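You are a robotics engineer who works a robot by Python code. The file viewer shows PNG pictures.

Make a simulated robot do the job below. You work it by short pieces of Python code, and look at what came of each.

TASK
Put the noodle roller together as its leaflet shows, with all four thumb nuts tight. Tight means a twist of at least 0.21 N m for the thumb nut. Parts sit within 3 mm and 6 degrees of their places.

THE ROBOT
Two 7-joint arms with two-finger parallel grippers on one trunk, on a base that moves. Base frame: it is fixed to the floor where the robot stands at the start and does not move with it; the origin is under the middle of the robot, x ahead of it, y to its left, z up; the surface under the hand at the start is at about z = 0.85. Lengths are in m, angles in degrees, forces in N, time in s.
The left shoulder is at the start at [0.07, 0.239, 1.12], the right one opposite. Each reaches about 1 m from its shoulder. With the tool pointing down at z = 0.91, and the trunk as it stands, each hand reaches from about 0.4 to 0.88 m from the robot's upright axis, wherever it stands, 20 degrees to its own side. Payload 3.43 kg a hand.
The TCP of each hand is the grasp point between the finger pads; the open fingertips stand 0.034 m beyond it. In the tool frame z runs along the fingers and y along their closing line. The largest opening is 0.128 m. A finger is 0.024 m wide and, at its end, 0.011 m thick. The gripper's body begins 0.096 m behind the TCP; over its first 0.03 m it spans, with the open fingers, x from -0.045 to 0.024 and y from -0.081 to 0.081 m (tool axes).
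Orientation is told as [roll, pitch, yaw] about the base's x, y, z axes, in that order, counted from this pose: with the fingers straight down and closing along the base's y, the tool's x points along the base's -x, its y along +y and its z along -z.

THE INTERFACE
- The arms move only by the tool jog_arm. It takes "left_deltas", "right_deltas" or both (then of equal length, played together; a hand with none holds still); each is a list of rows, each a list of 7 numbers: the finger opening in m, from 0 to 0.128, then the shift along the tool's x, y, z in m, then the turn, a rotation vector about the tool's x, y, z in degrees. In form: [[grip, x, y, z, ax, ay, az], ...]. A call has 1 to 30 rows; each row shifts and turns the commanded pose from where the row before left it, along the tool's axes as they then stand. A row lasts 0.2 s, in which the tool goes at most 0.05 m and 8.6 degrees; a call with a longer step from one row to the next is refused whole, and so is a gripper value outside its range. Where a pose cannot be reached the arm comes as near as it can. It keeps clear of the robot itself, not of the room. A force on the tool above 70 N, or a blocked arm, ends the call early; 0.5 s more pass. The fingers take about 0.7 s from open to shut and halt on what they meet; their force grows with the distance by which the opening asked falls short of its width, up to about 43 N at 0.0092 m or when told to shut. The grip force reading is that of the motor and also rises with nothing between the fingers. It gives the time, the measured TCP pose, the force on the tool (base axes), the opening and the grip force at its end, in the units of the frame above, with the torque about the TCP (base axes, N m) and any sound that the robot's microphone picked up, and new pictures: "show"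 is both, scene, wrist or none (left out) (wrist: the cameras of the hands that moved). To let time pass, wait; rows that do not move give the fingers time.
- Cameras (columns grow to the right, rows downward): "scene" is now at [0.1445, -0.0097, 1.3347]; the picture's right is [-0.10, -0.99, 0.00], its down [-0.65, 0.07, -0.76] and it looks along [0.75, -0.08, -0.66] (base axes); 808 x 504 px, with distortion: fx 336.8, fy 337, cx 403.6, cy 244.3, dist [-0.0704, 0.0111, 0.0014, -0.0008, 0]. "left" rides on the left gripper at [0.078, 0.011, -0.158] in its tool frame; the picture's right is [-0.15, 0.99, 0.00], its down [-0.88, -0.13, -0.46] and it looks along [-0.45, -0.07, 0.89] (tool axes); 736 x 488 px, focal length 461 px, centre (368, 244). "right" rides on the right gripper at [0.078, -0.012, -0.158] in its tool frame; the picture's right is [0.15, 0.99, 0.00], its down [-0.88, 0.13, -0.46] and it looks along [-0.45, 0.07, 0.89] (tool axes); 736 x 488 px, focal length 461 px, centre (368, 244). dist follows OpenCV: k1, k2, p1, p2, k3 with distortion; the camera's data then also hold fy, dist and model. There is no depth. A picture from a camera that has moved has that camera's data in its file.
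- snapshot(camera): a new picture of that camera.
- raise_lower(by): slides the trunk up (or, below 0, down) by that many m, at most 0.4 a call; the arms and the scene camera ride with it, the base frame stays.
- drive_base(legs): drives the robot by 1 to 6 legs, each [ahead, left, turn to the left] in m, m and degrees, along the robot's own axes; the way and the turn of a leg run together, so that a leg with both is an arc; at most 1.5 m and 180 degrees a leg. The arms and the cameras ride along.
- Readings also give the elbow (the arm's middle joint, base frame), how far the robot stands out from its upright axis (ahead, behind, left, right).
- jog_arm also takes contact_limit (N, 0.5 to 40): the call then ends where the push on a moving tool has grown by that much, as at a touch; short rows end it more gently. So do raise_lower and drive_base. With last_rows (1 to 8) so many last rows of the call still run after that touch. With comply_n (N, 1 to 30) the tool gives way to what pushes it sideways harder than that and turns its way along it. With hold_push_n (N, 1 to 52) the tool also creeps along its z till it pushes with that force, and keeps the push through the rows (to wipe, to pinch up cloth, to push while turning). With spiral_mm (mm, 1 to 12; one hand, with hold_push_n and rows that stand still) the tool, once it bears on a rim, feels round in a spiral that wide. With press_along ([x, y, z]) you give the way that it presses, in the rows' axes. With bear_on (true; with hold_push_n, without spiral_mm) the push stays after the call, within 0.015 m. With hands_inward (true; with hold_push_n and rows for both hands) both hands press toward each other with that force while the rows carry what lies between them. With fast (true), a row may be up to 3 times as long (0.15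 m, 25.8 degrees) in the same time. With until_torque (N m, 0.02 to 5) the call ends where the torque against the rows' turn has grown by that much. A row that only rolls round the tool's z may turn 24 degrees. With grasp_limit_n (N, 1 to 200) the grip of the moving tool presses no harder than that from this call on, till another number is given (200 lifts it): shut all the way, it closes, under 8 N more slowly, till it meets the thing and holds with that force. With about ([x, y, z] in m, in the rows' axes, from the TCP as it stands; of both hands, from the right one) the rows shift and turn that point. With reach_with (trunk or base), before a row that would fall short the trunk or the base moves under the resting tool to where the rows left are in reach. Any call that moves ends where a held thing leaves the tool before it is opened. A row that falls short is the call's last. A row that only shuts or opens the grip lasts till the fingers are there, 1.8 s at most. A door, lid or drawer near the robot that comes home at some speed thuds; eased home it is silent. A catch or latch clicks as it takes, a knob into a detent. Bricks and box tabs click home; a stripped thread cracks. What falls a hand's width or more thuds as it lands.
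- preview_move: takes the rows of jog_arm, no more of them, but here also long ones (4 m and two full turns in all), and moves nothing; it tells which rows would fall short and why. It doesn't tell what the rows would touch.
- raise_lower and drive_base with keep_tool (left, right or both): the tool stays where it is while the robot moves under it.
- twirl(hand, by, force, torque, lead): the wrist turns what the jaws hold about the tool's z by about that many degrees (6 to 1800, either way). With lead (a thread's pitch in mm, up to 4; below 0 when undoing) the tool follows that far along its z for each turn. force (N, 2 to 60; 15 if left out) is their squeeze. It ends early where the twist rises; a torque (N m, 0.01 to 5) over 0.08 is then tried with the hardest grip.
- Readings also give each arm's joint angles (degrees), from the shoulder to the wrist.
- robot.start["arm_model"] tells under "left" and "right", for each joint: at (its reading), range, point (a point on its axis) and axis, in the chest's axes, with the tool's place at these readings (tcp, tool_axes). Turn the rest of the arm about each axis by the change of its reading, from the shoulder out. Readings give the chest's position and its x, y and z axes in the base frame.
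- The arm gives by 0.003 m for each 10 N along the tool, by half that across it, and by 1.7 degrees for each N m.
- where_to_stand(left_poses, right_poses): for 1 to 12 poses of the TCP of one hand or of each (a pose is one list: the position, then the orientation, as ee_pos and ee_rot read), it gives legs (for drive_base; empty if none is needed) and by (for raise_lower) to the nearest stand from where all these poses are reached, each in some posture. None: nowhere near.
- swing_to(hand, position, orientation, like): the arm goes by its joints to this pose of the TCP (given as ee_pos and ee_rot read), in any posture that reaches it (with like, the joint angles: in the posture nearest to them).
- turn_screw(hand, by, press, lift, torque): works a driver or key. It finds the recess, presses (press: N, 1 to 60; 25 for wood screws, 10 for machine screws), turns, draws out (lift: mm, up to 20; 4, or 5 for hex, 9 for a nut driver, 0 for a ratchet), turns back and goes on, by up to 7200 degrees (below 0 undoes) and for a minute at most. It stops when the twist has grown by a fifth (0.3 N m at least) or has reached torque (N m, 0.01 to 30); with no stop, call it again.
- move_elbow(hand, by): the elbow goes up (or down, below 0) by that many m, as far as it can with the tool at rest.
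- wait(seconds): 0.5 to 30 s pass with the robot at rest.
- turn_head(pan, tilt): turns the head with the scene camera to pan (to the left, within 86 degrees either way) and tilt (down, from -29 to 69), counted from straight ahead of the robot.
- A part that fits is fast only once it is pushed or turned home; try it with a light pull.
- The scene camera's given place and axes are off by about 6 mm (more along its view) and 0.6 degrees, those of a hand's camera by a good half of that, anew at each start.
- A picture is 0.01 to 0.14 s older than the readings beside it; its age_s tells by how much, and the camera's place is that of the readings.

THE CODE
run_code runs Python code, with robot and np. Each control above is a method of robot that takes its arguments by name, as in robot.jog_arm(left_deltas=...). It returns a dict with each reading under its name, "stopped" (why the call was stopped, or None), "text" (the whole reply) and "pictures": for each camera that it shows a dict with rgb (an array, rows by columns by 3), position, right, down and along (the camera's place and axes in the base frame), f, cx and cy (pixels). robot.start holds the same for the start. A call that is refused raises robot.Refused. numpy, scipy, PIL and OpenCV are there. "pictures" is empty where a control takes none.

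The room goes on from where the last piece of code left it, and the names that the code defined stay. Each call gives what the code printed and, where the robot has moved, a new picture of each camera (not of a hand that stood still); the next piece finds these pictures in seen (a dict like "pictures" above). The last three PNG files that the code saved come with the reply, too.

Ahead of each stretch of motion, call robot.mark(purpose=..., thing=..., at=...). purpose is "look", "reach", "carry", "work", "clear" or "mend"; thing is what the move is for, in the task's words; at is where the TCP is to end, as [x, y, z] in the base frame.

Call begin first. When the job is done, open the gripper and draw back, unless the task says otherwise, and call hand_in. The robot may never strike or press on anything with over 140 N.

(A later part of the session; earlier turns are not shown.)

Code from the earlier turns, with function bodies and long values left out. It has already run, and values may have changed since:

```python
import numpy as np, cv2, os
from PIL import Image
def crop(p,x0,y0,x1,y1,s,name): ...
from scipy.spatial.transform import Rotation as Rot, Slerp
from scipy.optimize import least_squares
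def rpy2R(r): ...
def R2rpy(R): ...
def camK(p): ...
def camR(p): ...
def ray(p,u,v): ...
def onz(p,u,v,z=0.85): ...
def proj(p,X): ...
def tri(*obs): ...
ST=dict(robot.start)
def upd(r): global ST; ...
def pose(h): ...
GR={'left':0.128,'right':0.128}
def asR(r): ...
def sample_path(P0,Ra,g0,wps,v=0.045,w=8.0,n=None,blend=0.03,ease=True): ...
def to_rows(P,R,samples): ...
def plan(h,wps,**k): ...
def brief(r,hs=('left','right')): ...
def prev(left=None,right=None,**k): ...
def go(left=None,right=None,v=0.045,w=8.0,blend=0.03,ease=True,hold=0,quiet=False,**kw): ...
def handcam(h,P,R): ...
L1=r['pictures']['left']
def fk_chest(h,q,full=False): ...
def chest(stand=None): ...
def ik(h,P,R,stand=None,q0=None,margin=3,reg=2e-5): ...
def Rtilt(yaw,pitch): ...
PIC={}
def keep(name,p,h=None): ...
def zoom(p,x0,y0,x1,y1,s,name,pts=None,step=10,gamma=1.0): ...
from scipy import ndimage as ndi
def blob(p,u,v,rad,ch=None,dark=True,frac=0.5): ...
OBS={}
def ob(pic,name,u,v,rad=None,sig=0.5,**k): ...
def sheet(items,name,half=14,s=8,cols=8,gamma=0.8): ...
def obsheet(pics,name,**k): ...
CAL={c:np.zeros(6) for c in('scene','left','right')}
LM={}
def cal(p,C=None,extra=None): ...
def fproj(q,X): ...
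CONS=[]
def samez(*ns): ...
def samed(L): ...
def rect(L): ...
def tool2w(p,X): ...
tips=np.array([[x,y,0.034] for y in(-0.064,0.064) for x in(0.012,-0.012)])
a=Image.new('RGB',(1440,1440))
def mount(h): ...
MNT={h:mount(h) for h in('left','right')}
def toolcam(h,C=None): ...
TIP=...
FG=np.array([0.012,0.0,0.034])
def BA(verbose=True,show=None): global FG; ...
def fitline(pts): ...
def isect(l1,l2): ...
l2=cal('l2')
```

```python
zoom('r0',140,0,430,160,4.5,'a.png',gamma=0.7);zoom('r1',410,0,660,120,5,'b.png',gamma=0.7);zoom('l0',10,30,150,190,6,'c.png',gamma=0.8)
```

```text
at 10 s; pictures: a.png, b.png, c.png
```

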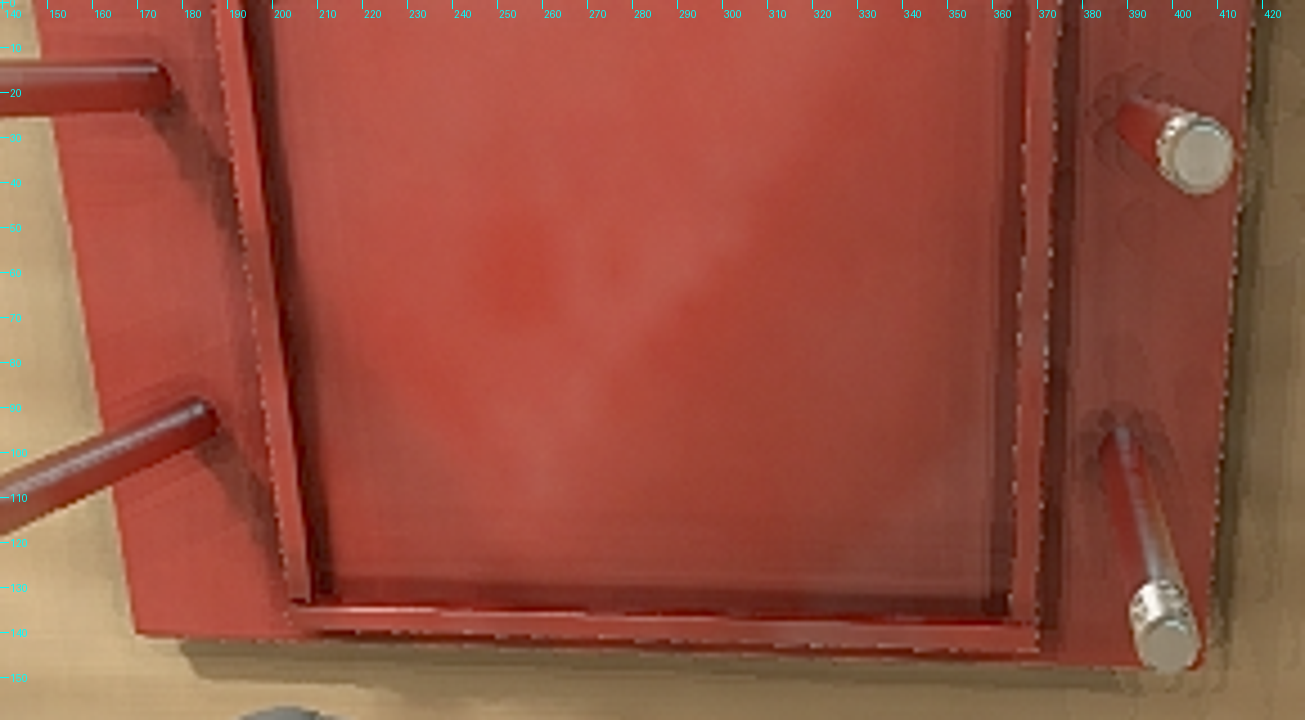

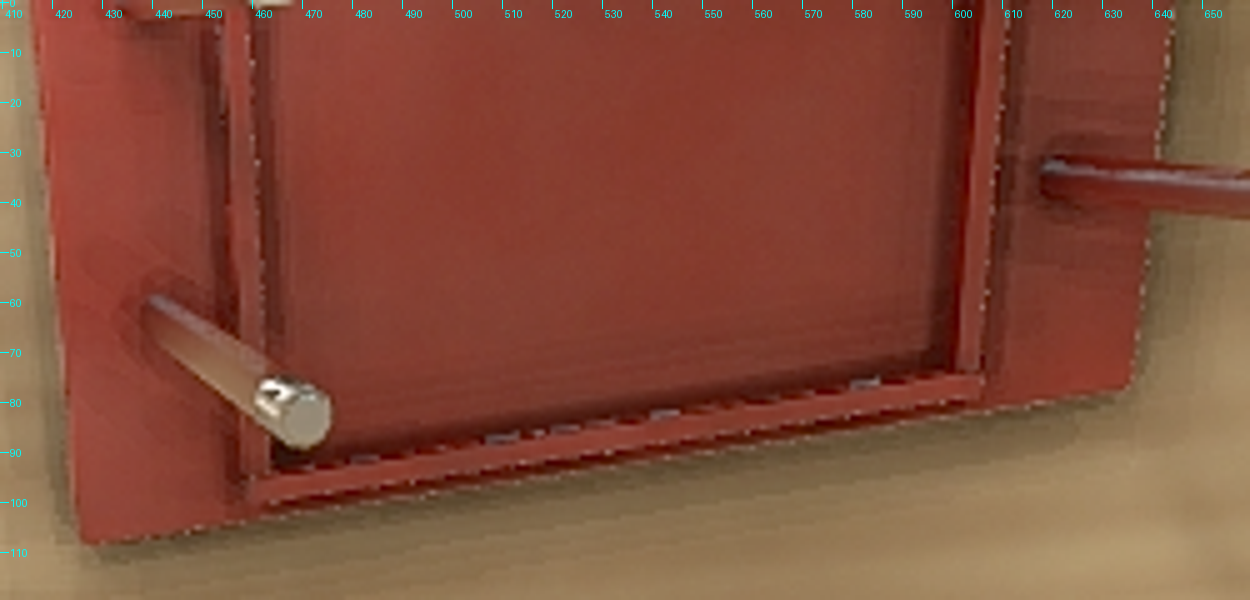

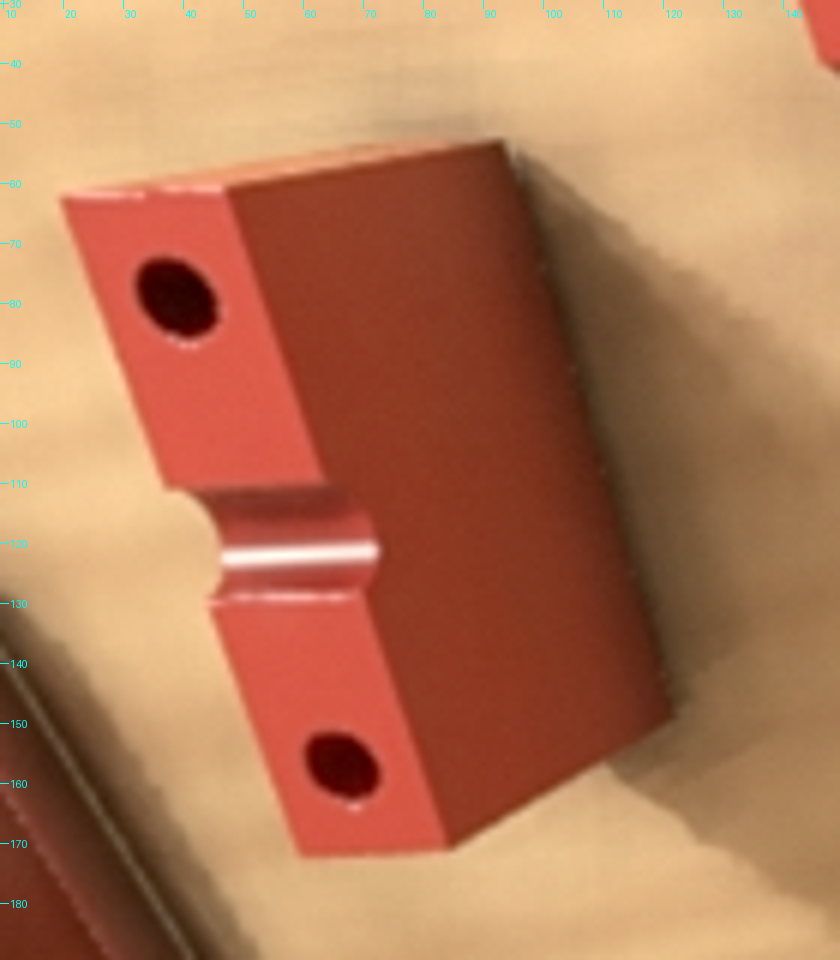

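```python
l0=cal('l0');r0=cal('r0');r1=cal('r1');s1=cal('s1');s0=cal('s0');l2=cal('l2')
def zat(p,u,v,xy):
    o,r=ray(p,u,v);t=(np.array(xy[:2])-o[:2])@r[:2]/(r[:2]@r[:2]);X=o+t*r;return X[2].round(4),np.linalg.norm(X[:2]-xy[:2]).round(4)
zt=LM['r2f'][2]
cs=[onz(l0,u,v,zt) for u,v in[(19.2,62.2),(47.3,60.7),(84,171.2),(59.4,172.4)]];print(np.array(cs),[np.linalg.norm(cs[i]-cs[i-1]).round(4) for i in range(4)])
print('table',zat(l0,93.3,52.7,cs[1]),zat(l0,122,148.8,cs[2]))
print('notch',np.linalg.norm(onz(l0,63.7,110.5,zt)-onz(l0,70,128.5,zt)),'hole',np.linalg.norm(onz(l0,32,78,zt)-onz(l0,46,80,zt)))
def AF():
    c=np.mean([LM[n] for n in('FL','FR','NL','NR')],0);ey=(LM['FL']+LM['NL']-LM['FR']-LM['NR']);ey[2]=0;ey/=np.linalg.norm(ey);ex=np.array([ey[1],-ey[0],0]);c=c.copy();c[2]=0
    return c,ex,ey,np.degrees(np.arctan2(ex[1],ex[0]))
AC,EX,EY,AY=AF();print(AC,AY)
def toA(X): X=np.array(X)-AC;return np.array([X@EX,X@EY,X[2]])
def frA(x,y,z): return AC+x*EX+y*EY+np.array([0,0,z])
for nm,o in dict(cornerFR=[(r0,169.3,140.3),(r1,425.5,108.5),(s1,454.3,348.5)],cornerFL=[(r0,407,148),(r1,636,77.3),(s1,347,391.5)],railFRout=[(r0,204,138.5),(r1,459,100.3),(s1,440.5,356)],railFLout=[(r0,370,144.3),(r1,606.3,77.3),(s1,365.5,385)],railFLin=[(r0,364.3,137.5),(r1,601.3,73.8)],cornerNR=[(s1,496.3,416.5),(s0,619.7,350.3)],cornerNL=[(s1,374,476),(s0,502.3,382.7)],railNL=[(s1,394.3,457.3),(s0,522.7,369.5)],railNR=[(s1,475.3,419),(s0,599.3,348.5)]).items():
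    X,e=tri(*o);print(nm,toA(X),e)
print('post feet',zat(r0,172.5,18,LM['NR']),zat(r0,184,92.5,LM['FR']),zat(r1,621,35,LM['FL']))
for z in (0.862,0.866,0.87,0.874):
    A_=[onz(l2,u,v,z) for u,v in [(310,273.8),(425,255)]];print(z,proj(s1,A_))
```

```text
[[ 0.5982 -0.0405  0.9112]
 [ 0.6001 -0.0211  0.9112]
 [ 0.6785 -0.0296  0.9112]
 [ 0.6767 -0.0485  0.9112]] [np.float64(0.0789), np.float64(0.0195), np.float64(0.0789), np.float64(0.019)]
table (np.float64(0.8507), np.float64(0.0001)) (np.float64(0.8489), np.float64(0.0001))
notch 0.012918866588557093 hole 0.009383637103926583
[ 0.4495 -0.2735  0.    ] 6.279003353539652
cornerFR [ 0.07   -0.1047  0.8607] [0.0003, 0.0003, 0.0006]
cornerFL [0.0697 0.1044 0.8621] [0.0002, 0.0001, 0.0001]
railFRout [ 0.0654 -0.0717  0.8659] [0.0006, 0.0005, 0.0008]
railFLout [0.0647 0.0719 0.8693] [0.0007, 0.0006, 0.0003]
railFLin [0.0598 0.0666 0.8696] [0.0003, 0.0003]
cornerNR [-0.0679 -0.1038  0.8627] [0.0004, 0.0004]
cornerNL [-0.0683  0.1045  0.861 ] [0.001, 0.001]
railNL [-0.0595  0.0689  0.8688] [0.0014, 0.0014]
railNR [-0.0587 -0.069   0.8678] [0.0003, 0.0003]
post feet (np.float64(0.8626), np.float64(0.0004)) (np.float64(0.8615), np.float64(0.0007)) (np.float64(0.8622), np.float64(0.0005))
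0.862 [[340.1058 211.8297]
 [308.3947 219.4106]]
0.866 [[339.8419 211.3855]
 [308.4203 218.8843]]
0.87 [[339.5751 210.9364]
 [308.4462 218.3526]]
0.874 [[339.3054 210.4824]
 [308.4725 217.8154]]
at 10 s; pictures: none, as the robot has not moved
```

```python
def dirv(yaw): return np.array([np.cos(np.radians(yaw)),np.sin(np.radians(yaw)),0])
TC=np.array([0.9635,-0.1951,0]);Pg=TC-0.017*dirv(5.9)+[0,0,0.889];Rg=[0,-14,5.9];print(Pg)
r=prev(left=[(Pg+[0,0,0.035],Rg),(Pg,Rg)])
if 'every row' in r['text']:
    robot.mark(purpose='reach',thing='tray',at=list(Pg))
    r=go(left=[(Pg+[-0.002,0,0.026],Rg)],v=0.035)
```

```text
[ 0.9466 -0.1968  0.889 ]
every row is in reach
t 11.5 stopped: None
  left [0.947, -0.1978, 0.9167] [-0.2, -14.0, 6.2] F [0.8, 0.0, -0.7] T [0.0, -0.03, -0.04] open 0.128 gf 0.0 q [85.3, 3.7, -88.4, 34.3, -104.1, 77.0, -131.5]
   left joints allow a turn about the tool's z of : [40.0, -310.0]
at 12 s; pictures: scene, left
```

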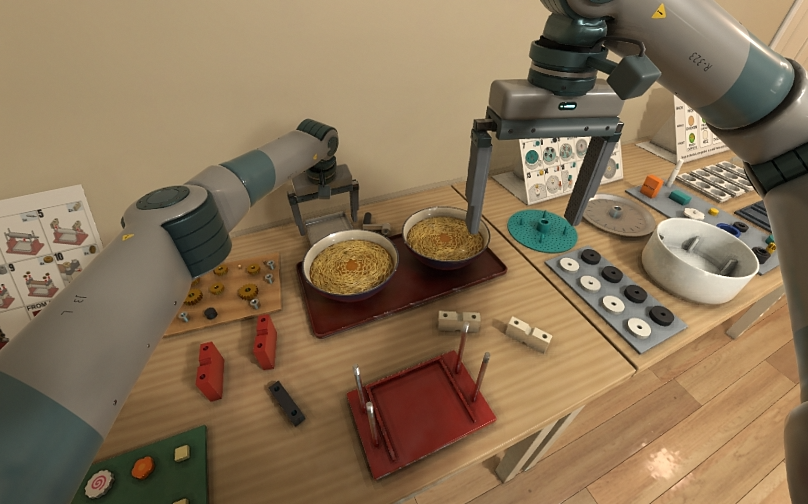

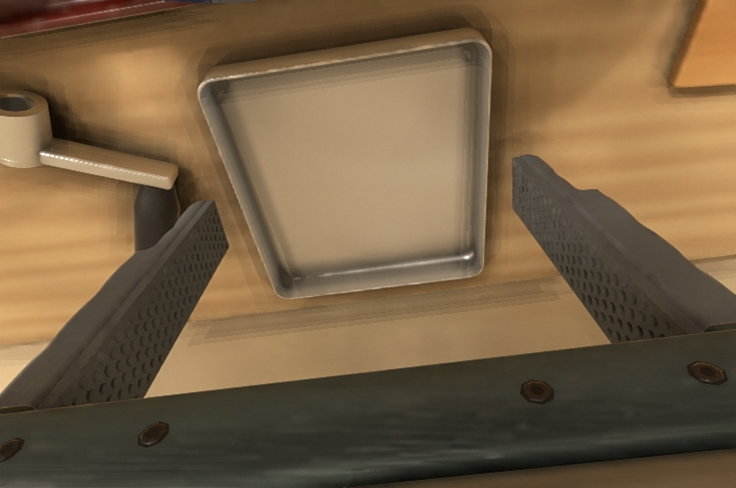

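```python
keep('l3',seen['left'],'left');l3=cal('l3')
def edgefit(p,a,b,w=4,n=30,mode='ridge',sign=1,ch=None):
    rgb=p['rgb'].astype(float);g=rgb.mean(2) if ch is None else (rgb@np.array(ch,float));a=np.array(a,float);b=np.array(b,float);d=(b-a)/np.linalg.norm(b-a);nr=np.array([-d[1],d[0]]);ts=np.arange(-w,w+.01,.1);out=[]
    for s in np.linspace(0,1,n):
        c=a+s*(b-a);pr=np.mean([ndi.map_coordinates(g,[c[1]+k*d[1]+ts*nr[1],c[0]+k*d[0]+ts*nr[0]],order=3,prefilter=False) for k in(-1,0,1)],0)
        if mode=='step': pr=np.gradient(pr); pr=np.abs(pr) if sign==0 else pr*sign
        out.append(c+ts[np.argmax(pr)]*nr)
    out=np.array(out)
    for it in range(3):
        c,dd=fitline(out);e=np.abs((out-c)@np.array([-dd[1],dd[0]]));out=out[e<=max(np.percentile(e,80),0.3)]
    c,dd=fitline(out);return np.array([c+dd*((a-c)@dd),c+dd*((b-c)@dd)])
ED=dict(near=edgefit(l3,(225,77),(460,42)),left=edgefit(l3,(491,70),(483,255)),far=edgefit(l3,(300,297),(465,278)),right=edgefit(l3,(204,108),(272,282)));print(ED)
for z in(0.862,0.866,0.870):
    E={k:fitline([onz(l3,u,v,z) for u,v in pts]) for k,pts in ED.items()}
    Cs=np.array([isect(E[a],E[b]) for a,b in[('near','left'),('left','far'),('far','right'),('right','near')]]);print(z,Cs.mean(0),[np.linalg.norm(Cs[i]-Cs[i-1]).round(4) for i in range(4)],[np.degrees(np.arctan(l[1][1]/l[1][0])).round(1) for l in E.values()])
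    if z==0.866: c2=Cs.mean(0)
if np.linalg.norm(c2-TC[:2])<0.003:
    TC[:2]=c2;Pg=TC-0.017*dirv(5.9)+[0,0,0.889]
    r=go(left=[(Pg,Rg)],v=0.015,contact_limit=8)
```

```text
{'near': array([[225.0732,  77.4843],
       [460.    ,  41.9999]]), 'left': array([[489.6504,  69.9485],
       [482.5938, 254.9845]]), 'far': array([[299.9482, 296.5801],
       [464.7856, 276.2607]]), 'right': array([[202.6228, 108.5453],
       [271.396 , 282.2391]])}
0.862 [ 0.9652 -0.1974] [np.float64(0.1195), np.float64(0.131), np.float64(0.1195), np.float64(0.1314)] [np.float64(-84.2), np.float64(5.9), np.float64(-84.0), np.float64(5.9)]
0.866 [ 0.9624 -0.1974] [np.float64(0.1169), np.float64(0.1282), np.float64(0.1169), np.float64(0.1286)] [np.float64(-84.2), np.float64(5.9), np.float64(-84.0), np.float64(5.9)]
0.87 [ 0.9596 -0.1974] [np.float64(0.1144), np.float64(0.1254), np.float64(0.1144), np.float64(0.1258)] [np.float64(-84.2), np.float64(5.9), np.float64(-84.0), np.float64(5.9)]
t 14.0 stopped: None
  left [0.9446, -0.1989, 0.8881] [-0.2, -14.0, 6.2] F [-0.8, 0.1, 0.1] T [-0.01, -0.01, 0.02] open 0.128 gf 0.0 q [83.2, 3.6, -89.1, 34.5, -104.8, 74.9, -130.7]
   left joints allow a turn about the tool's z of : [40.0, -310.0]
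at 14 s; pictures: scene, left
```

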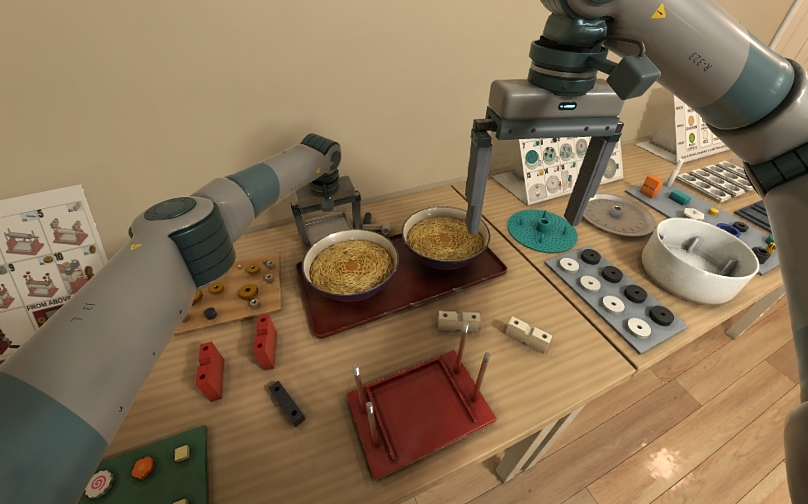

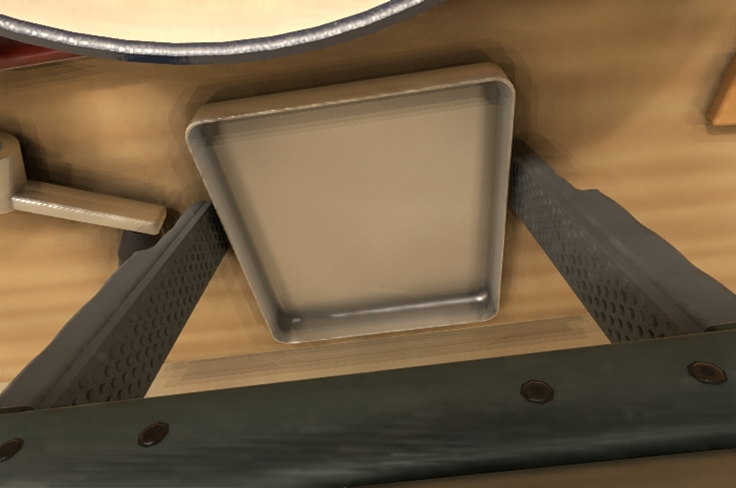

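```python
def mount0(h):
    p=PIC[h[0]+'0'];return p['R'].T@camR(p),p['R'].T@(p['position']-p['P']),None
M0={h:mount0(h) for h in('left','right')};print(M0)
def toolfrom(p,h):
    Rm,t,_=M0[h];R=camR(p)@Rm.T;return np.array(p['position'])-R@t,R
for n,p in PIC.items():
    if p['cam']!='scene':
        P,R=toolfrom(p,p['cam']);print(n,P,R2rpy(R).round(2),'|',p['P'],R2rpy(p['R']).round(2))
P,R=toolfrom(seen['left'],'left');print(P,R2rpy(R))
s=robot.snapshot(camera='left');print(s.keys(),s['text']);P,R=toolfrom(s['pictures']['left'],'left');print(P,R2rpy(R))
```

```text
{'left': (array([[-0.1448, -0.8811, -0.4503],
       [ 0.9895, -0.1282, -0.0674],
       [ 0.0017, -0.4553,  0.8903]]), array([ 0.0774,  0.0103, -0.1587]), None), 'right': (array([[ 0.1464, -0.879 , -0.4538],
       [ 0.9892,  0.1303,  0.0666],
       [ 0.0006, -0.4587,  0.8886]]), array([ 0.079 , -0.0139, -0.1588]), None)}
l0 [0.676  0.1878 1.097 ] [ 0.1  0.  -0. ] | [0.676  0.1878 1.097 ] [0.1 0.  0. ]
r0 [ 0.4816 -0.2023  1.1057] [-0.   0.2  0. ] | [ 0.4816 -0.2023  1.1057] [0.  0.2 0. ]
r1 [ 0.5172 -0.4305  1.1862] [ -0.09   0.25 -10.24] | [ 0.5161 -0.4311  1.1873] [ -0.    0.1 -10.2]
l1 [0.8064 0.1797 1.1793] [  0.03 -39.1    6.52] | [0.804  0.1787 1.1784] [ -0.2 -39.1   6.8]
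l2 [ 0.9044 -0.1841  1.    ] [  0.48 -10.19   3.58] | [ 0.9044 -0.1852  0.9999] [  0.5 -10.    3.6]
l3 [ 0.9478 -0.197   0.9159] [ -0.14 -14.01   6.17] | [ 0.947  -0.1978  0.9167] [ -0.2 -14.    6.2]
[ 0.9443 -0.1984  0.8873] [ -0.1232 -14.0153   6.2136]
dict_keys(['stopped', 'text', 'taken', 'pictures']) taken
[ 0.9443 -0.1984  0.8873] [ -0.1232 -14.0153   6.2136]
at 14 s; pictures: none, as the robot has not moved
```

```python
keep('l4',seen['left'],'left')
def raw(n): return cal(n,None,np.zeros(6))
TE={'l2':dict(near=[(260,114.3),(400,86.8)],left=[(427,100),(441.4,240)],far=[(310,273.3),(425,254.5)],right=[(240.5,139),(287.5,262)]),
    'l3':{k:v for k,v in ED.items()},
    'l4':dict(near=[(220,120),(480,79)],left=[(513,105),(498,300)],far=[(305,341),(480,321)],right=[(193,155),(270,325)])}
for n in TE:
    p=raw(n);EE={k:edgefit(p,*v,w=3) for k,v in TE[n].items()}
    for z in(0.862,0.866):
        E={k:fitline([onz(p,u,v,z) for u,v in pts]) for k,pts in EE.items()}
        Cs=np.array([isect(E[a],E[b]) for a,b in[('near','left'),('left','far'),('far','right'),('right','near')]]);print(n,z,Cs.mean(0),np.array([np.linalg.norm(Cs[i]-Cs[i-1]).round(4) for i in range(4)]),np.array([np.degrees(np.arctan(l[1][1]/l[1][0])).round(1) for l in E.values()]))
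print(toolfrom(L1,'left')[0],R2rpy(toolfrom(L1,'left')[1]))
print(ST['text'])
```

```text
l2 0.862 [ 0.9654 -0.1955] [0.1186 0.1303 0.1183 0.1303] [-84.1   5.8 -84.1   5.9]
l2 0.866 [ 0.9631 -0.1953] [0.1169 0.1284 0.1166 0.1284] [-84.1   5.8 -84.1   5.9]
l3 0.862 [ 0.9652 -0.1973] [0.1195 0.1311 0.1195 0.1314] [-84.1   6.  -84.    5.9]
l3 0.866 [ 0.9624 -0.1973] [0.1169 0.1283 0.1169 0.1285] [-84.1   6.  -84.    5.9]
l4 0.862 [ 0.9661 -0.1971] [0.1201 0.1317 0.1204 0.1321] [-84.1   6.  -83.9   5.9]
l4 0.866 [ 0.9627 -0.1971] [0.1171 0.1283 0.1173 0.1287] [-84.1   6.  -83.9   5.9]
[0.6569 0.4498 1.1002] [  0.0543 -38.9978  16.8409]
clock: 14.0
left_ee_pos: [0.9446, -0.1989, 0.8881]
left_ee_rot: [-0.2, -14.0, 6.2]
left_force: [-0.8, 0.1, 0.1]
left_ft_torque: [-0.01, -0.01, 0.02]
left_opening: 0.128
left_gripper_force: 0.0
left_joint angles: [83.2, 3.6, -89.1, 34.5, -104.8, 74.9, -130.7]
left_elbow: [0.6092, -0.0064, 1.1533]
right_ee_pos: [0.517, -0.4347, 1.1862]
right_ee_rot: [-0.1, 0.1, -10.2]
right_force: [0.7, 0.4, -0.4]
right_ft_torque: [-0.03, -0.03, 0.0]
right_opening: 0.1279
right_gripper_force: 0.2
right_joint angles: [98.8, 40.7, -63.3, 116.9, -67.8, 115.0, -97.3]
right_elbow: [0.3909, -0.7106, 1.2707]
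left joints allow a turn about the tool's z of: [40.0, -310.0]
trunk travel left (down, up): [-0.683, 0.257]
robot x, y, heading: [0.0759, -0.1458, -10.4]
stands out: [0.901, 0.299, 0.309, 0.579]
chest position: [0.0833, -0.1507, 1.2042]
chest axes: [[0.9841, -0.1776, -0.0049], [0.1776, 0.9841, 0.0009], [0.0046, -0.0018, 1.0]]
head pan, tilt: [-6.0, 40.7]
at 14 s; pictures: none, as the robot has not moved
```

```python
def grip(h,g,n=1,**kw):
    r=upd(robot.jog_arm(**{h+'_deltas':[[g,0,0,0,0,0,0]]*n},**kw));GR[h]=g;brief(r,[h]);return r
robot.mark(purpose='reach',thing='tray',at=list(pose('left')[0]))
r=grip('left',0.109,n=2)
P,R=pose('left')
Pt=frA(-0.017,-0.018,1.02)
wl=[(P+[-0.003,0,0.10],None),([0.78,-0.21,1.06],[0,-14,35]),(frA(0.02,-0.018,1.065),[0,-14,90]),(Pt,[0,-14,AY+90])]
wr=[([0.50,-0.62,1.13],[0,0,-52],0.10)]
rr=prev(left=wl,right=wr)
if r['left_opening']>0.112 and 'every row' in rr['text']:
    robot.mark(purpose='carry',thing='tray',at=list(Pt))
    r=go(left=wl,right=wr)
```

```text
t 14.8 stopped: None
  left [0.943, -0.1982, 0.8875] [-0.2, -13.9, 6.2] F [-0.5, 0.2, 0.5] T [0.01, 0.02, -0.02] open 0.1174 gf 36.3 q [83.2, 3.7, -89.2, 34.7, -104.8, 75.0, -130.6]
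   left_mean force : [0.3, -0.02, -0.15]
   right_mean force : [-0.13, 0.03, 0.11]
   left joints allow a turn about the tool's z of : [40.0, -310.0]
every row is in reach
t 19.7 stopped: None
  left [0.4355, -0.2932, 1.0205] [-0.2, -14.3, 95.9] F [-0.2, -0.3, -0.6] T [-0.01, 0.02, 0.02] open 0.1174 gf 36.4 q [106.2, -2.9, -96.7, 111.3, -69.0, 88.7, 37.0]
  right [0.4974, -0.6173, 1.1286] [0.1, 0.1, -52.1] F [-0.1, 1.0, 0.4] T [-0.01, 0.01, 0.01] open 0.0997 gf 0.0 q [108.5, 65.8, -86.1, 114.5, -74.1, 105.4, -86.9]
   left joints allow a turn about the tool's z of : [210.0, -160.0]
   right joints allow a turn about the tool's z of : [260.0, -80.0]
at 20 s; pictures: scene, right, left
```

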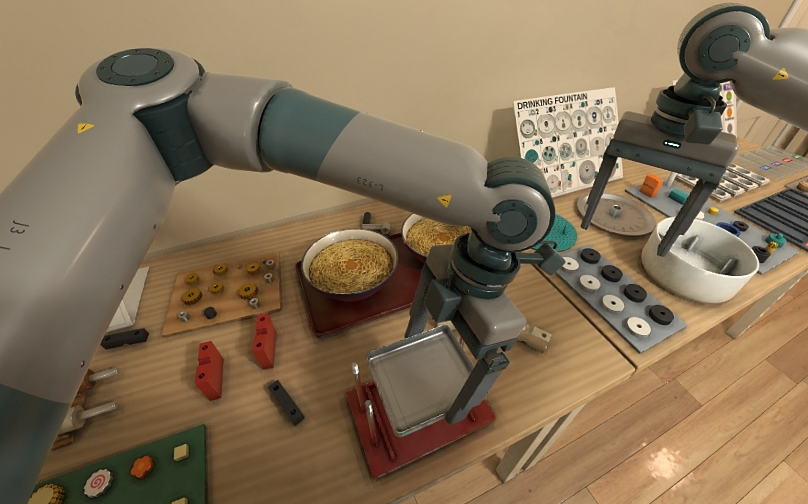

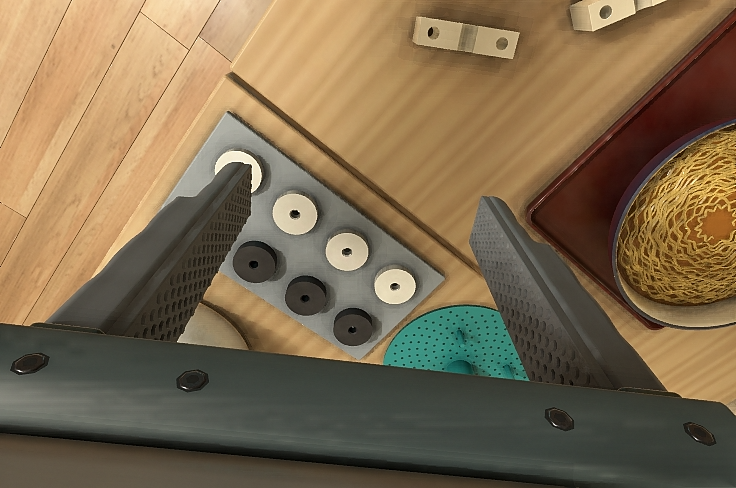

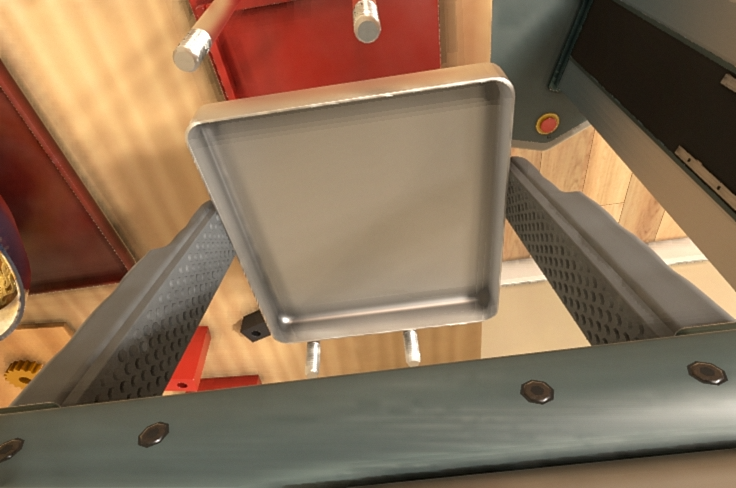

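```python
keep('l5',seen['left'],'left');keep('r2',seen['right'],'right');keep('s3',seen['scene'])
def predsheet(pic,names,name='a.png',half=20,s=7,**k):
    q=cal(pic);sheet([(pic,n,fproj(q,LM[n] if isinstance(n,str) else n)[0]) for n in names],name,half=half,s=s,**k)
predsheet('l5',['FR','NR','FL','NL','r1n','b2n','g2'],half=24,s=7,cols=4)
predsheet('r2',['c2a','c2b','c1b'],'b.png')
```

```text
at 20 s; pictures: a.png, b.png
```

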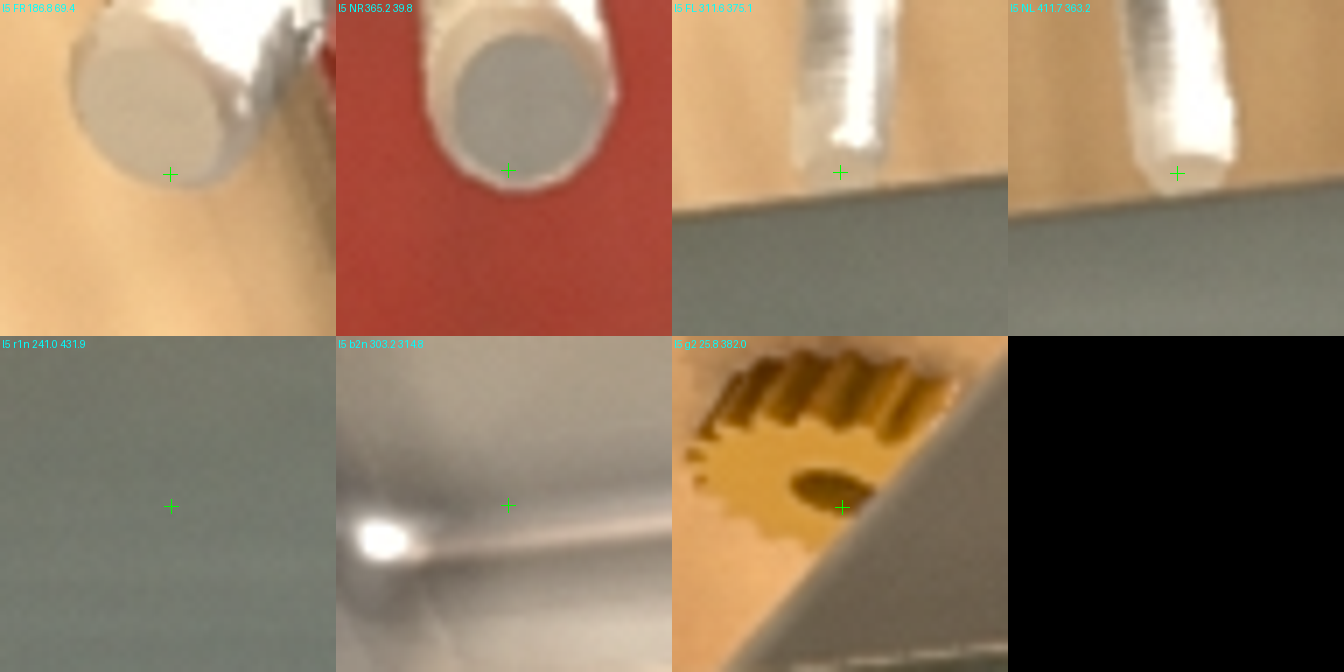

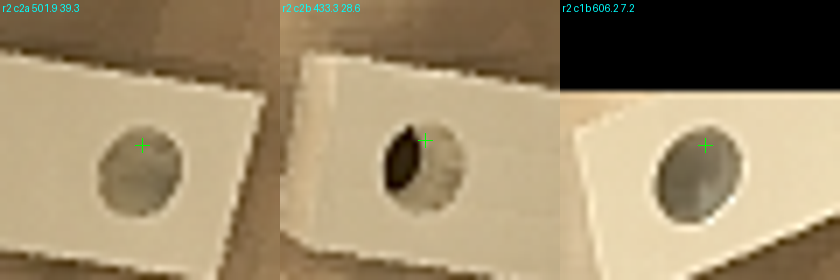

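```python
def pick(pic,n,dx,dy,s=7,sig=0.6,rad=None,**k):
    uv=fproj(cal(pic),LM[n])[0]+np.array([dx,dy])/s;return ob(pic,n,uv[0],uv[1],rad,sig,**k)
for n,dx,dy in [('FR',-22,-71),('NR',19,-67),('FL',3,-5),('NL',18,1),('g2',-8,-15)]: pick('l5',n,dx,dy)
for n,dx,dy in [('c2a',-2,26),('c2b',-1,26),('c1b',-7,30)]: pick('r2',n,dx,dy)
print(ob('l5','r2n',182,385,4,ch=0),fproj(cal('l5'),LM['r2n']))
import inspect
SX=np.r_[np.ones(3)*.0005,np.ones(3)*np.radians(.15)]
def BA(verbose=True,show=None):
    global FG
    names=sorted({n for p,n in OBS});pics=sorted({p for p,n in OBS});cams=['scene','left','right']
    X0=[]
    for n in names:
        o=[(cal(p),*OBS[(p,m)][0]) for p,m in OBS if m==n]
        X0.append(LM[n] if n in LM else (tri(*o)[0] if len(o)>1 else onz(o[0][0],o[0][1],o[0][2],0.87)))
    x0=np.r_[np.concatenate([CAL[c] for c in cams]),np.concatenate([PIC[p].get('extra',np.zeros(6)) for p in pics]),np.ravel(X0),FG]
    sg={'scene':np.r_[.004,.004,.007,np.ones(3)*np.radians(.5)],'left':np.r_[.0025,.0025,.004,np.ones(3)*np.radians(.35)],'right':np.r_[.0025,.0025,.004,np.ones(3)*np.radians(.35)]}
    byp={p:[(names.index(n),)+OBS[(p,n)] for q,n in OBS if q==p] for p in pics}
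    byp={p:(np.array([a[0] for a in v]),np.array([a[1] for a in v]),np.array([a[2] for a in v])) for p,v in byp.items()}
    k0=18+6*len(pics);base={p:(np.array(PIC[p]['position'],float),camR(PIC[p])) for p in pics}
    def tipres(C,fg):
        tc={h:toolcam(h,C) for h in('left','right')}
        return np.concatenate([fproj(tc[h],[sx_*fg[0],sy*(g/2+fg[1]),fg[2]])[0]-[u,v] for h,g,sx_,sy,u,v in TIP])
    def f(x):
        C={c:x[6*i:6*i+6] for i,c in enumerate(cams)};X=x[k0:-3].reshape(-1,3);res=[]
        for j,p in enumerate(pics):
            ex=x[18+6*j:24+6*j];idx,uv,s=byp[p];e=C[PIC[p]['cam']]+ex;o,Rc=base[p];R2=Rc@cv2.Rodrigues(e[3:].copy())[0]
            q={k:PIC[p][k] for k in('f','fy','cx','cy','dist') if k in PIC[p]};q['position']=o+Rc@e[:3];q['right'],q['down'],q['along']=R2.T
            res.append(((fproj(q,X[idx])-uv)/s[:,None]).ravel());res.append(ex/SX)
        for c in cams: res.append(C[c]/sg[c])
        L=dict(zip(names,X))
        for cn in CONS: res.append(np.atleast_1d(cn(L)))
        res.append((X[:,2]-0.88)/0.3)
        res.append(tipres(C,x[-3:])/0.5);res.append((x[-3:]-[0.012,0,0.034])/0.0005)
        return np.concatenate(res)
    s=least_squares(f,x0,loss='soft_l1',f_scale=2,x_scale=1e-3,max_nfev=15);x=s.x
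    cov=np.linalg.inv(s.jac.T@s.jac);sd=np.sqrt(np.diag(cov));FG=x[-3:]
    for i,c in enumerate(cams):
        CAL[c]=x[6*i:6*i+6];print(c,'mm',(CAL[c][:3]*1e3).round(1),'deg',np.degrees(CAL[c][3:]).round(2),'sd',(sd[6*i:6*i+3]*1e3).round(1),np.degrees(sd[6*i+3:6*i+6]).round(2))
    print('FG',FG,'tipres',np.abs(tipres(CAL,FG)).max().round(1))
    for j,p in enumerate(pics): PIC[p]['extra']=x[18+6*j:24+6*j]
    print('extras',{p:(float(np.linalg.norm(PIC[p]['extra'][:3]*1e3).round(1)),float(np.degrees(np.linalg.norm(PIC[p]['extra'][3:])).round(2))) for p in pics})
    for i,n in enumerate(names):
        LM[n]=x[k0+3*i:k0+3*i+3]
        if verbose and (show is None or n in show): print(n,LM[n],(sd[k0+3*i:k0+3*i+3]*1e3).round(1),{p:round(float(np.linalg.norm(fproj(cal(p),LM[n])[0]-OBS[(p,m)][0])),1) for p,m in OBS if m==n})
    print('cost',s.cost,len(OBS))
def remount():
    for h in('left','right'):
        MNT[h]=mount(h)
remount();print({h:MNT[h][1] for h in MNT})
BA(show=['FL','FR','NL','NR','r2n','c2a','g2','n1'])
AC,EX,EY,AY=AF();print(AC,AY,np.linalg.norm(LM['FL']-LM['NL']),np.linalg.norm(LM['FL']-LM['FR']))
# tray in this picture: find the height at which its width is the grip's
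p=cal('l5');EE={k:edgefit(p,*v,w=4) for k,v in TE['l4'].items()}
for z in(0.996,0.998,1.0):
    E={k:fitline([onz(p,u,v,z) for u,v in pts]) for k,pts in EE.items()}
    Cs=np.array([isect(E[a],E[b]) for a,b in[('near','left'),('left','far'),('far','right'),('right','near')]]);print(z,toA(np.r_[Cs.mean(0),z]),np.array([np.linalg.norm(Cs[i]-Cs[i-1]).round(4) for i in range(4)]),np.array([np.degrees(np.arctan(l[1][1]/l[1][0])).round(1) for l in E.values()]))
```

```text
[182.0238 384.9076] [[181.9852 386.4616]]
{'left': array([ 0.0772,  0.0109, -0.1583]), 'right': array([ 0.0777, -0.0128, -0.1589])}
scene mm [-1.3 -4.6  3.9] deg [0.16 0.31 0.78] sd [1.3 1.6 1.3] [0.17 0.14 0.14]
left mm [ 1.4 -0.9  5.1] deg [-0.04  0.23  0.16] sd [0.6 0.6 1. ] [0.17 0.14 0.08]
right mm [ 3.  -0.3  2. ] deg [0.12 0.04 0.29] sd [0.5 0.6 1.1] [0.17 0.13 0.08]
FG [0.0116 0.0003 0.034 ] tipres 0.6
extras {'l0': (0.2, 0.04), 'l2': (0.2, 0.11), 'l5': (1.3, 0.12), 'r0': (0.4, 0.19), 'r1': (0.4, 0.08), 'r2': (0.2, 0.14), 's0': (0.1, 0.03), 's1': (0.2, 0.04)}
FL [ 0.4679 -0.1865  1.0063] [0.5 0.6 1.1] {'s1': 0.8, 's0': 0.6, 'r0': 0.3, 'r1': 0.8, 'l5': 0.2}
FR [ 0.4867 -0.3573  1.0062] [0.5 0.5 1.1] {'s1': 1.5, 's0': 0.8, 'r0': 0.7, 'r1': 0.7, 'l5': 0.8}
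NL [ 0.4121 -0.1925  1.0064] [0.5 0.6 1.1] {'s1': 0.7, 's0': 0.1, 'r0': 0.3, 'l5': 0.7}
NR [ 0.4309 -0.3633  1.0063] [0.5 0.6 1.1] {'s1': 0.6, 's0': 0.5, 'r0': 0.8, 'l5': 0.5}
c2a [ 0.535  -0.5005  0.8862] [0.8 0.7 1.6] {'s1': 0.2, 'r1': 0.1, 'r2': 0.1}
g2 [0.7979 0.0065 0.8684] [1.3 1.2 1.8] {'s1': 0.1, 's0': 0.1, 'r1': 0.2, 'l5': 0.4}
n1 [0.8715 0.1351 0.8707] [1.3 1.1 1.7] {'s1': 0.0, 's0': 0.2, 'l0': 0.1}
r2n [ 0.611  -0.0335  0.9099] [0.8 0.9 1.3] {'s1': 0.1, 's0': 0.2, 'l0': 0.1, 'l5': 0.2}
cost 24.89244304530591 85
[ 0.4494 -0.2749  0.    ] 6.270112210585563 0.05608875929064991 0.17182945225257196
0.996 [-0.016   0.0038  0.996 ] [0.1172 0.1305 0.1201 0.1303] [  5.6 -83.1   5.6 -84.4]
0.998 [-0.0162  0.0021  0.998 ] [0.1157 0.1288 0.1185 0.1286] [  5.6 -83.1   5.6 -84.4]
1.0 [-0.0164  0.0004  1.    ] [0.1141 0.1271 0.1169 0.1269] [  5.6 -83.1   5.6 -84.4]
at 20 s; pictures: none, as the robot has not moved
```

```python
def truepose(pic):
    # tool pose as the fitted picture tells it
    h=PIC[pic]['cam'];q=cal(pic);t=toolcam(h);Rt=np.array([t['right'],t['down'],t['along']]).T;Rw=np.array([q['right'],q['down'],q['along']]).T
    R=Rw@Rt.T;return q['position']-R@t['position'],R
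def rel(h,d=(0,0,0),rot=(0,0,0),about=None):
    P,R=pose(h);Q=Rot.from_rotvec(np.radians(rot)).as_matrix()
    if about is not None: P=np.array(about)+Q@(P-np.array(about))
    return P+np.array(d),Q@R
Pt,Rt=truepose('l5');print(Pt,R2rpy(Rt),pose('left')[0])
P,R=rel('left',-0.002*EY-0.001*EX+[0,0,0.916-Pt[2]],(0,0,0.4))
robot.mark(purpose='carry',thing='tray',at=list(P-[0,0,0.016]))
r=go(left=[(P,R)],v=0.03)
```

```text
[ 0.4354 -0.294   1.0197] [ -0.1642 -14.2616  96.0608] [ 0.4355 -0.2932  1.0205]
t 21.3 stopped: None
  left [0.4342, -0.2941, 0.9149] [-0.2, -13.9, 96.6] F [-0.8, -0.4, -1.4] T [-0.05, 0.04, 0.02] open 0.1174 gf 36.5 q [97.4, -5.0, -105.6, 111.1, -79.9, 82.9, 39.7]
   left joints allow a turn about the tool's z of : [210.0, -140.0]
at 21 s; pictures: scene, left
```

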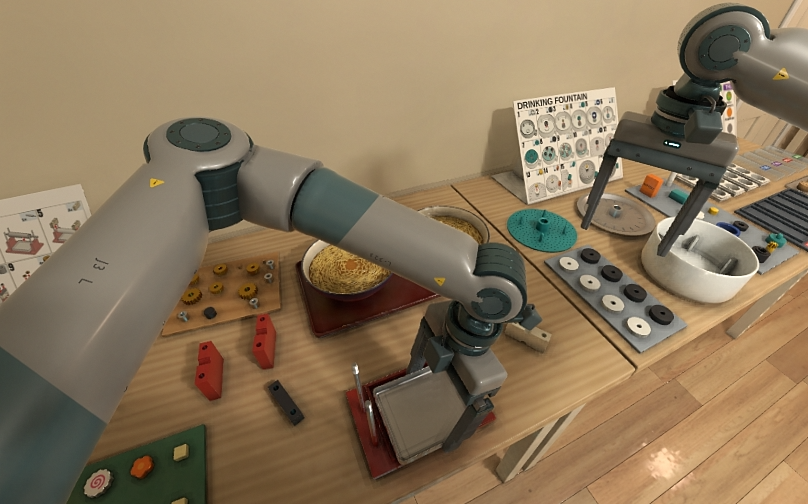

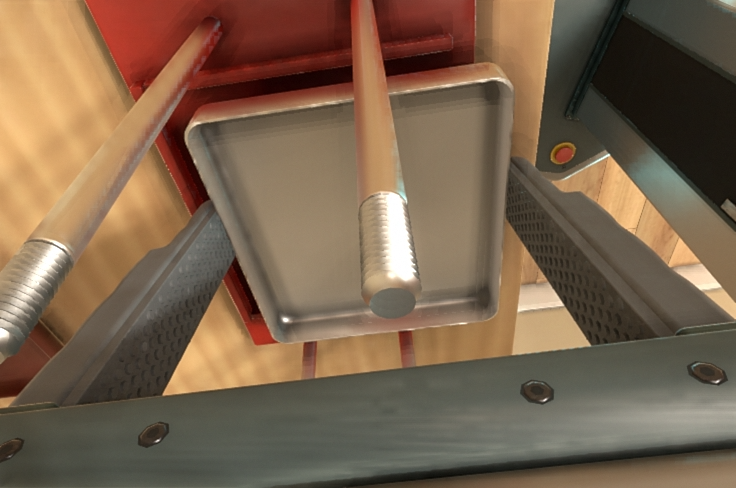

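```python
keep('l6',seen['left'],'left');p=cal('l6')
print(fproj(p,LM['NR']),[toA(onz(p,u,v,0.868)) for u,v in[(452,44),(143,92)]])
zoom('l6',340,170,450,330,6,'a.png',pts=fproj(p,LM['NR']))
P,R=rel('left',[0,0,-0.02])
r=go(left=[(P,R)],v=0.004,contact_limit=4,ease=False)
```

```text
[[387.5001 296.5411]] [array([-0.0599, -0.0681,  0.868 ]), array([ 0.0607, -0.0683,  0.868 ])]
t 23.0 stopped: stopped in row 5 (left hand): the force on the tool changed by as much as was asked; the commanded pose now lies on the row's line, as far along as the tool got
  left [0.4337, -0.2937, 0.9016] [-0.2, -14.0, 96.6] F [-1.0, -0.6, -0.4] T [0.0, -0.06, -0.02] open 0.1174 gf 35.9 q [96.2, -5.2, -106.8, 110.7, -81.3, 82.3, 39.7]
   left joints allow a turn about the tool's z of : [210.0, -140.0]
   stopped in row 5 (left hand) : the force on the tool changed by as much as was asked; the commanded pose now lies on the row's line, as far along as the tool got
at 23 s; pictures: scene, left, a.png
```

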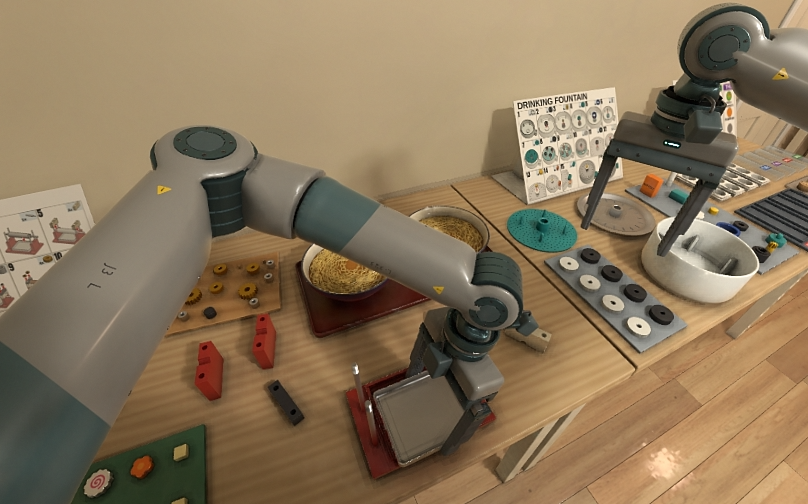

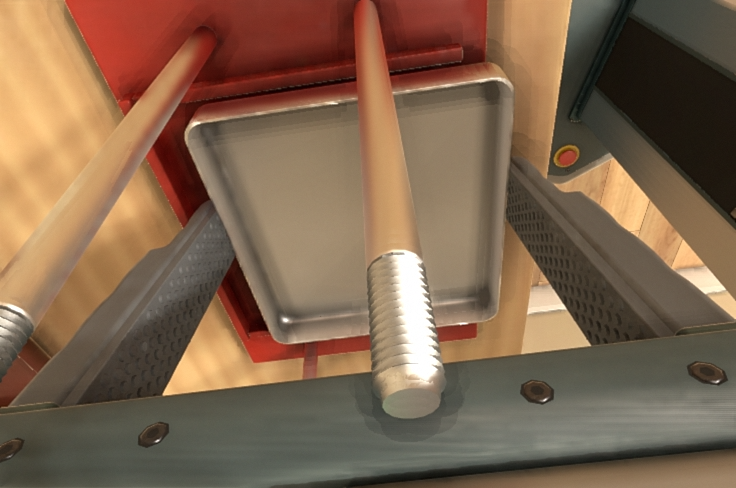

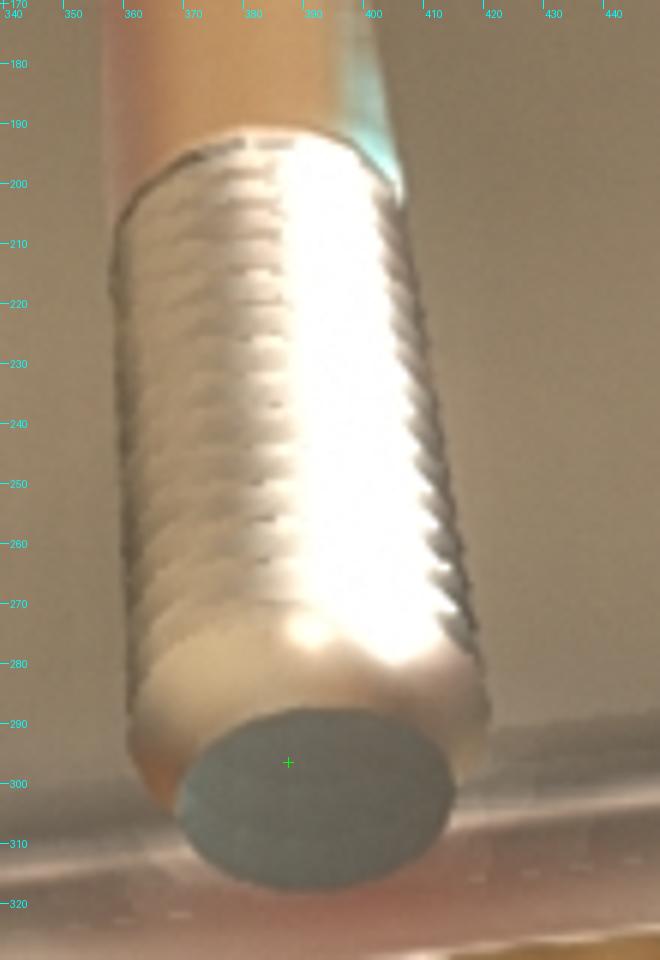

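```python
ob('l6','NR',392,302.4,sig=1.0)
keep('l7',seen['left'],'left');ob('l7','NR',411.5,403,sig=2.0)
robot.mark(purpose='work',thing='tray',at=list(pose('left')[0]+0.022*EX+[0,0,0.006]))
P,R=pose('left')
r=go(left=[(P,R,0.126)],n=None) if False else grip('left',0.126)
P,R=pose('left')
r=go(left=[(P+[0,0,0.0055],R),(P+[0,0,0.0055]+0.0235*EX,R)],v=0.004,blend=0.002,contact_limit=2.5,ease=False)
```

```text
t 23.5 stopped: None
  left [0.4339, -0.2935, 0.9017] [-0.3, -14.1, 96.5] F [0.4, -0.6, -0.7] T [0.02, 0.01, 0.03] open 0.1261 gf 0.0 q [96.2, -5.1, -106.8, 110.7, -81.2, 82.4, 39.6]
   left_mean force : [0.04, -0.21, -0.06]
   right_mean force : [0.06, 0.31, -0.04]
   left joints allow a turn about the tool's z of : [210.0, -140.0]
t 24.9 stopped: stopped in row 5 (left hand): the force on the tool changed by as much as was asked; the commanded pose now lies on the row's line, as far along as the tool got
  left [0.4367, -0.2935, 0.9065] [0.1, -14.1, 96.4] F [-1.3, -0.2, -0.3] T [-0.01, 0.15, -0.02] open 0.1261 gf 0.1 q [96.5, -4.8, -106.4, 110.5, -80.7, 82.7, 39.0]
   left joints allow a turn about the tool's z of : [210.0, -140.0]
   stopped in row 5 (left hand) : the force on the tool changed by as much as was asked; the commanded pose now lies on the row's line, as far along as the tool got
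at 25 s; pictures: scene, left
```

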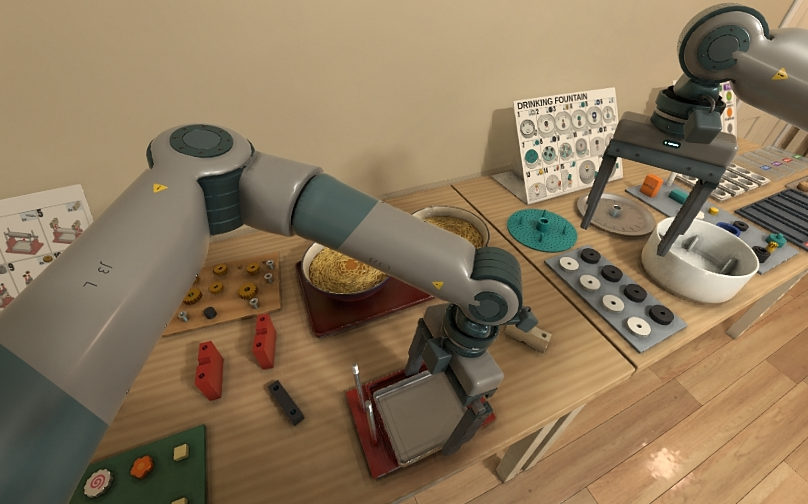

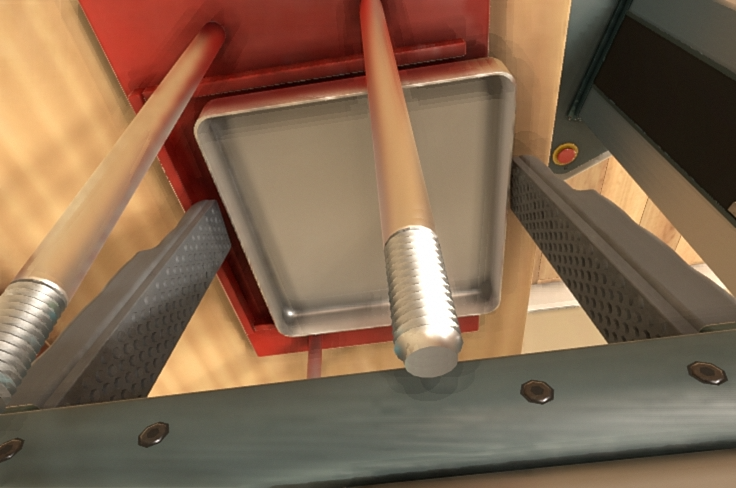

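```python
P,R=pose('left')
r=go(left=[(P+[0,0,0.0027],R),(P+[0,0,0.0027]+0.021*EX,R)],v=0.003,blend=0.001,contact_limit=3,ease=False)
```

```text
t 26.1 stopped: stopped in row 3 (left hand): the force on the tool changed by as much as was asked; the commanded pose now lies on the row's line, as far along as the tool got
  left [0.4362, -0.293, 0.9065] [0.4, -14.2, 96.3] F [-0.7, -0.6, -1.6] T [-0.03, 0.1, 0.0] open 0.1262 gf 0.1 q [96.5, -4.7, -106.1, 110.4, -80.3, 82.8, 38.6]
   left joints allow a turn about the tool's z of : [210.0, -140.0]
   stopped in row 3 (left hand) : the force on the tool changed by as much as was asked; the commanded pose now lies on the row's line, as far along as the tool got
at 26 s; pictures: scene
```

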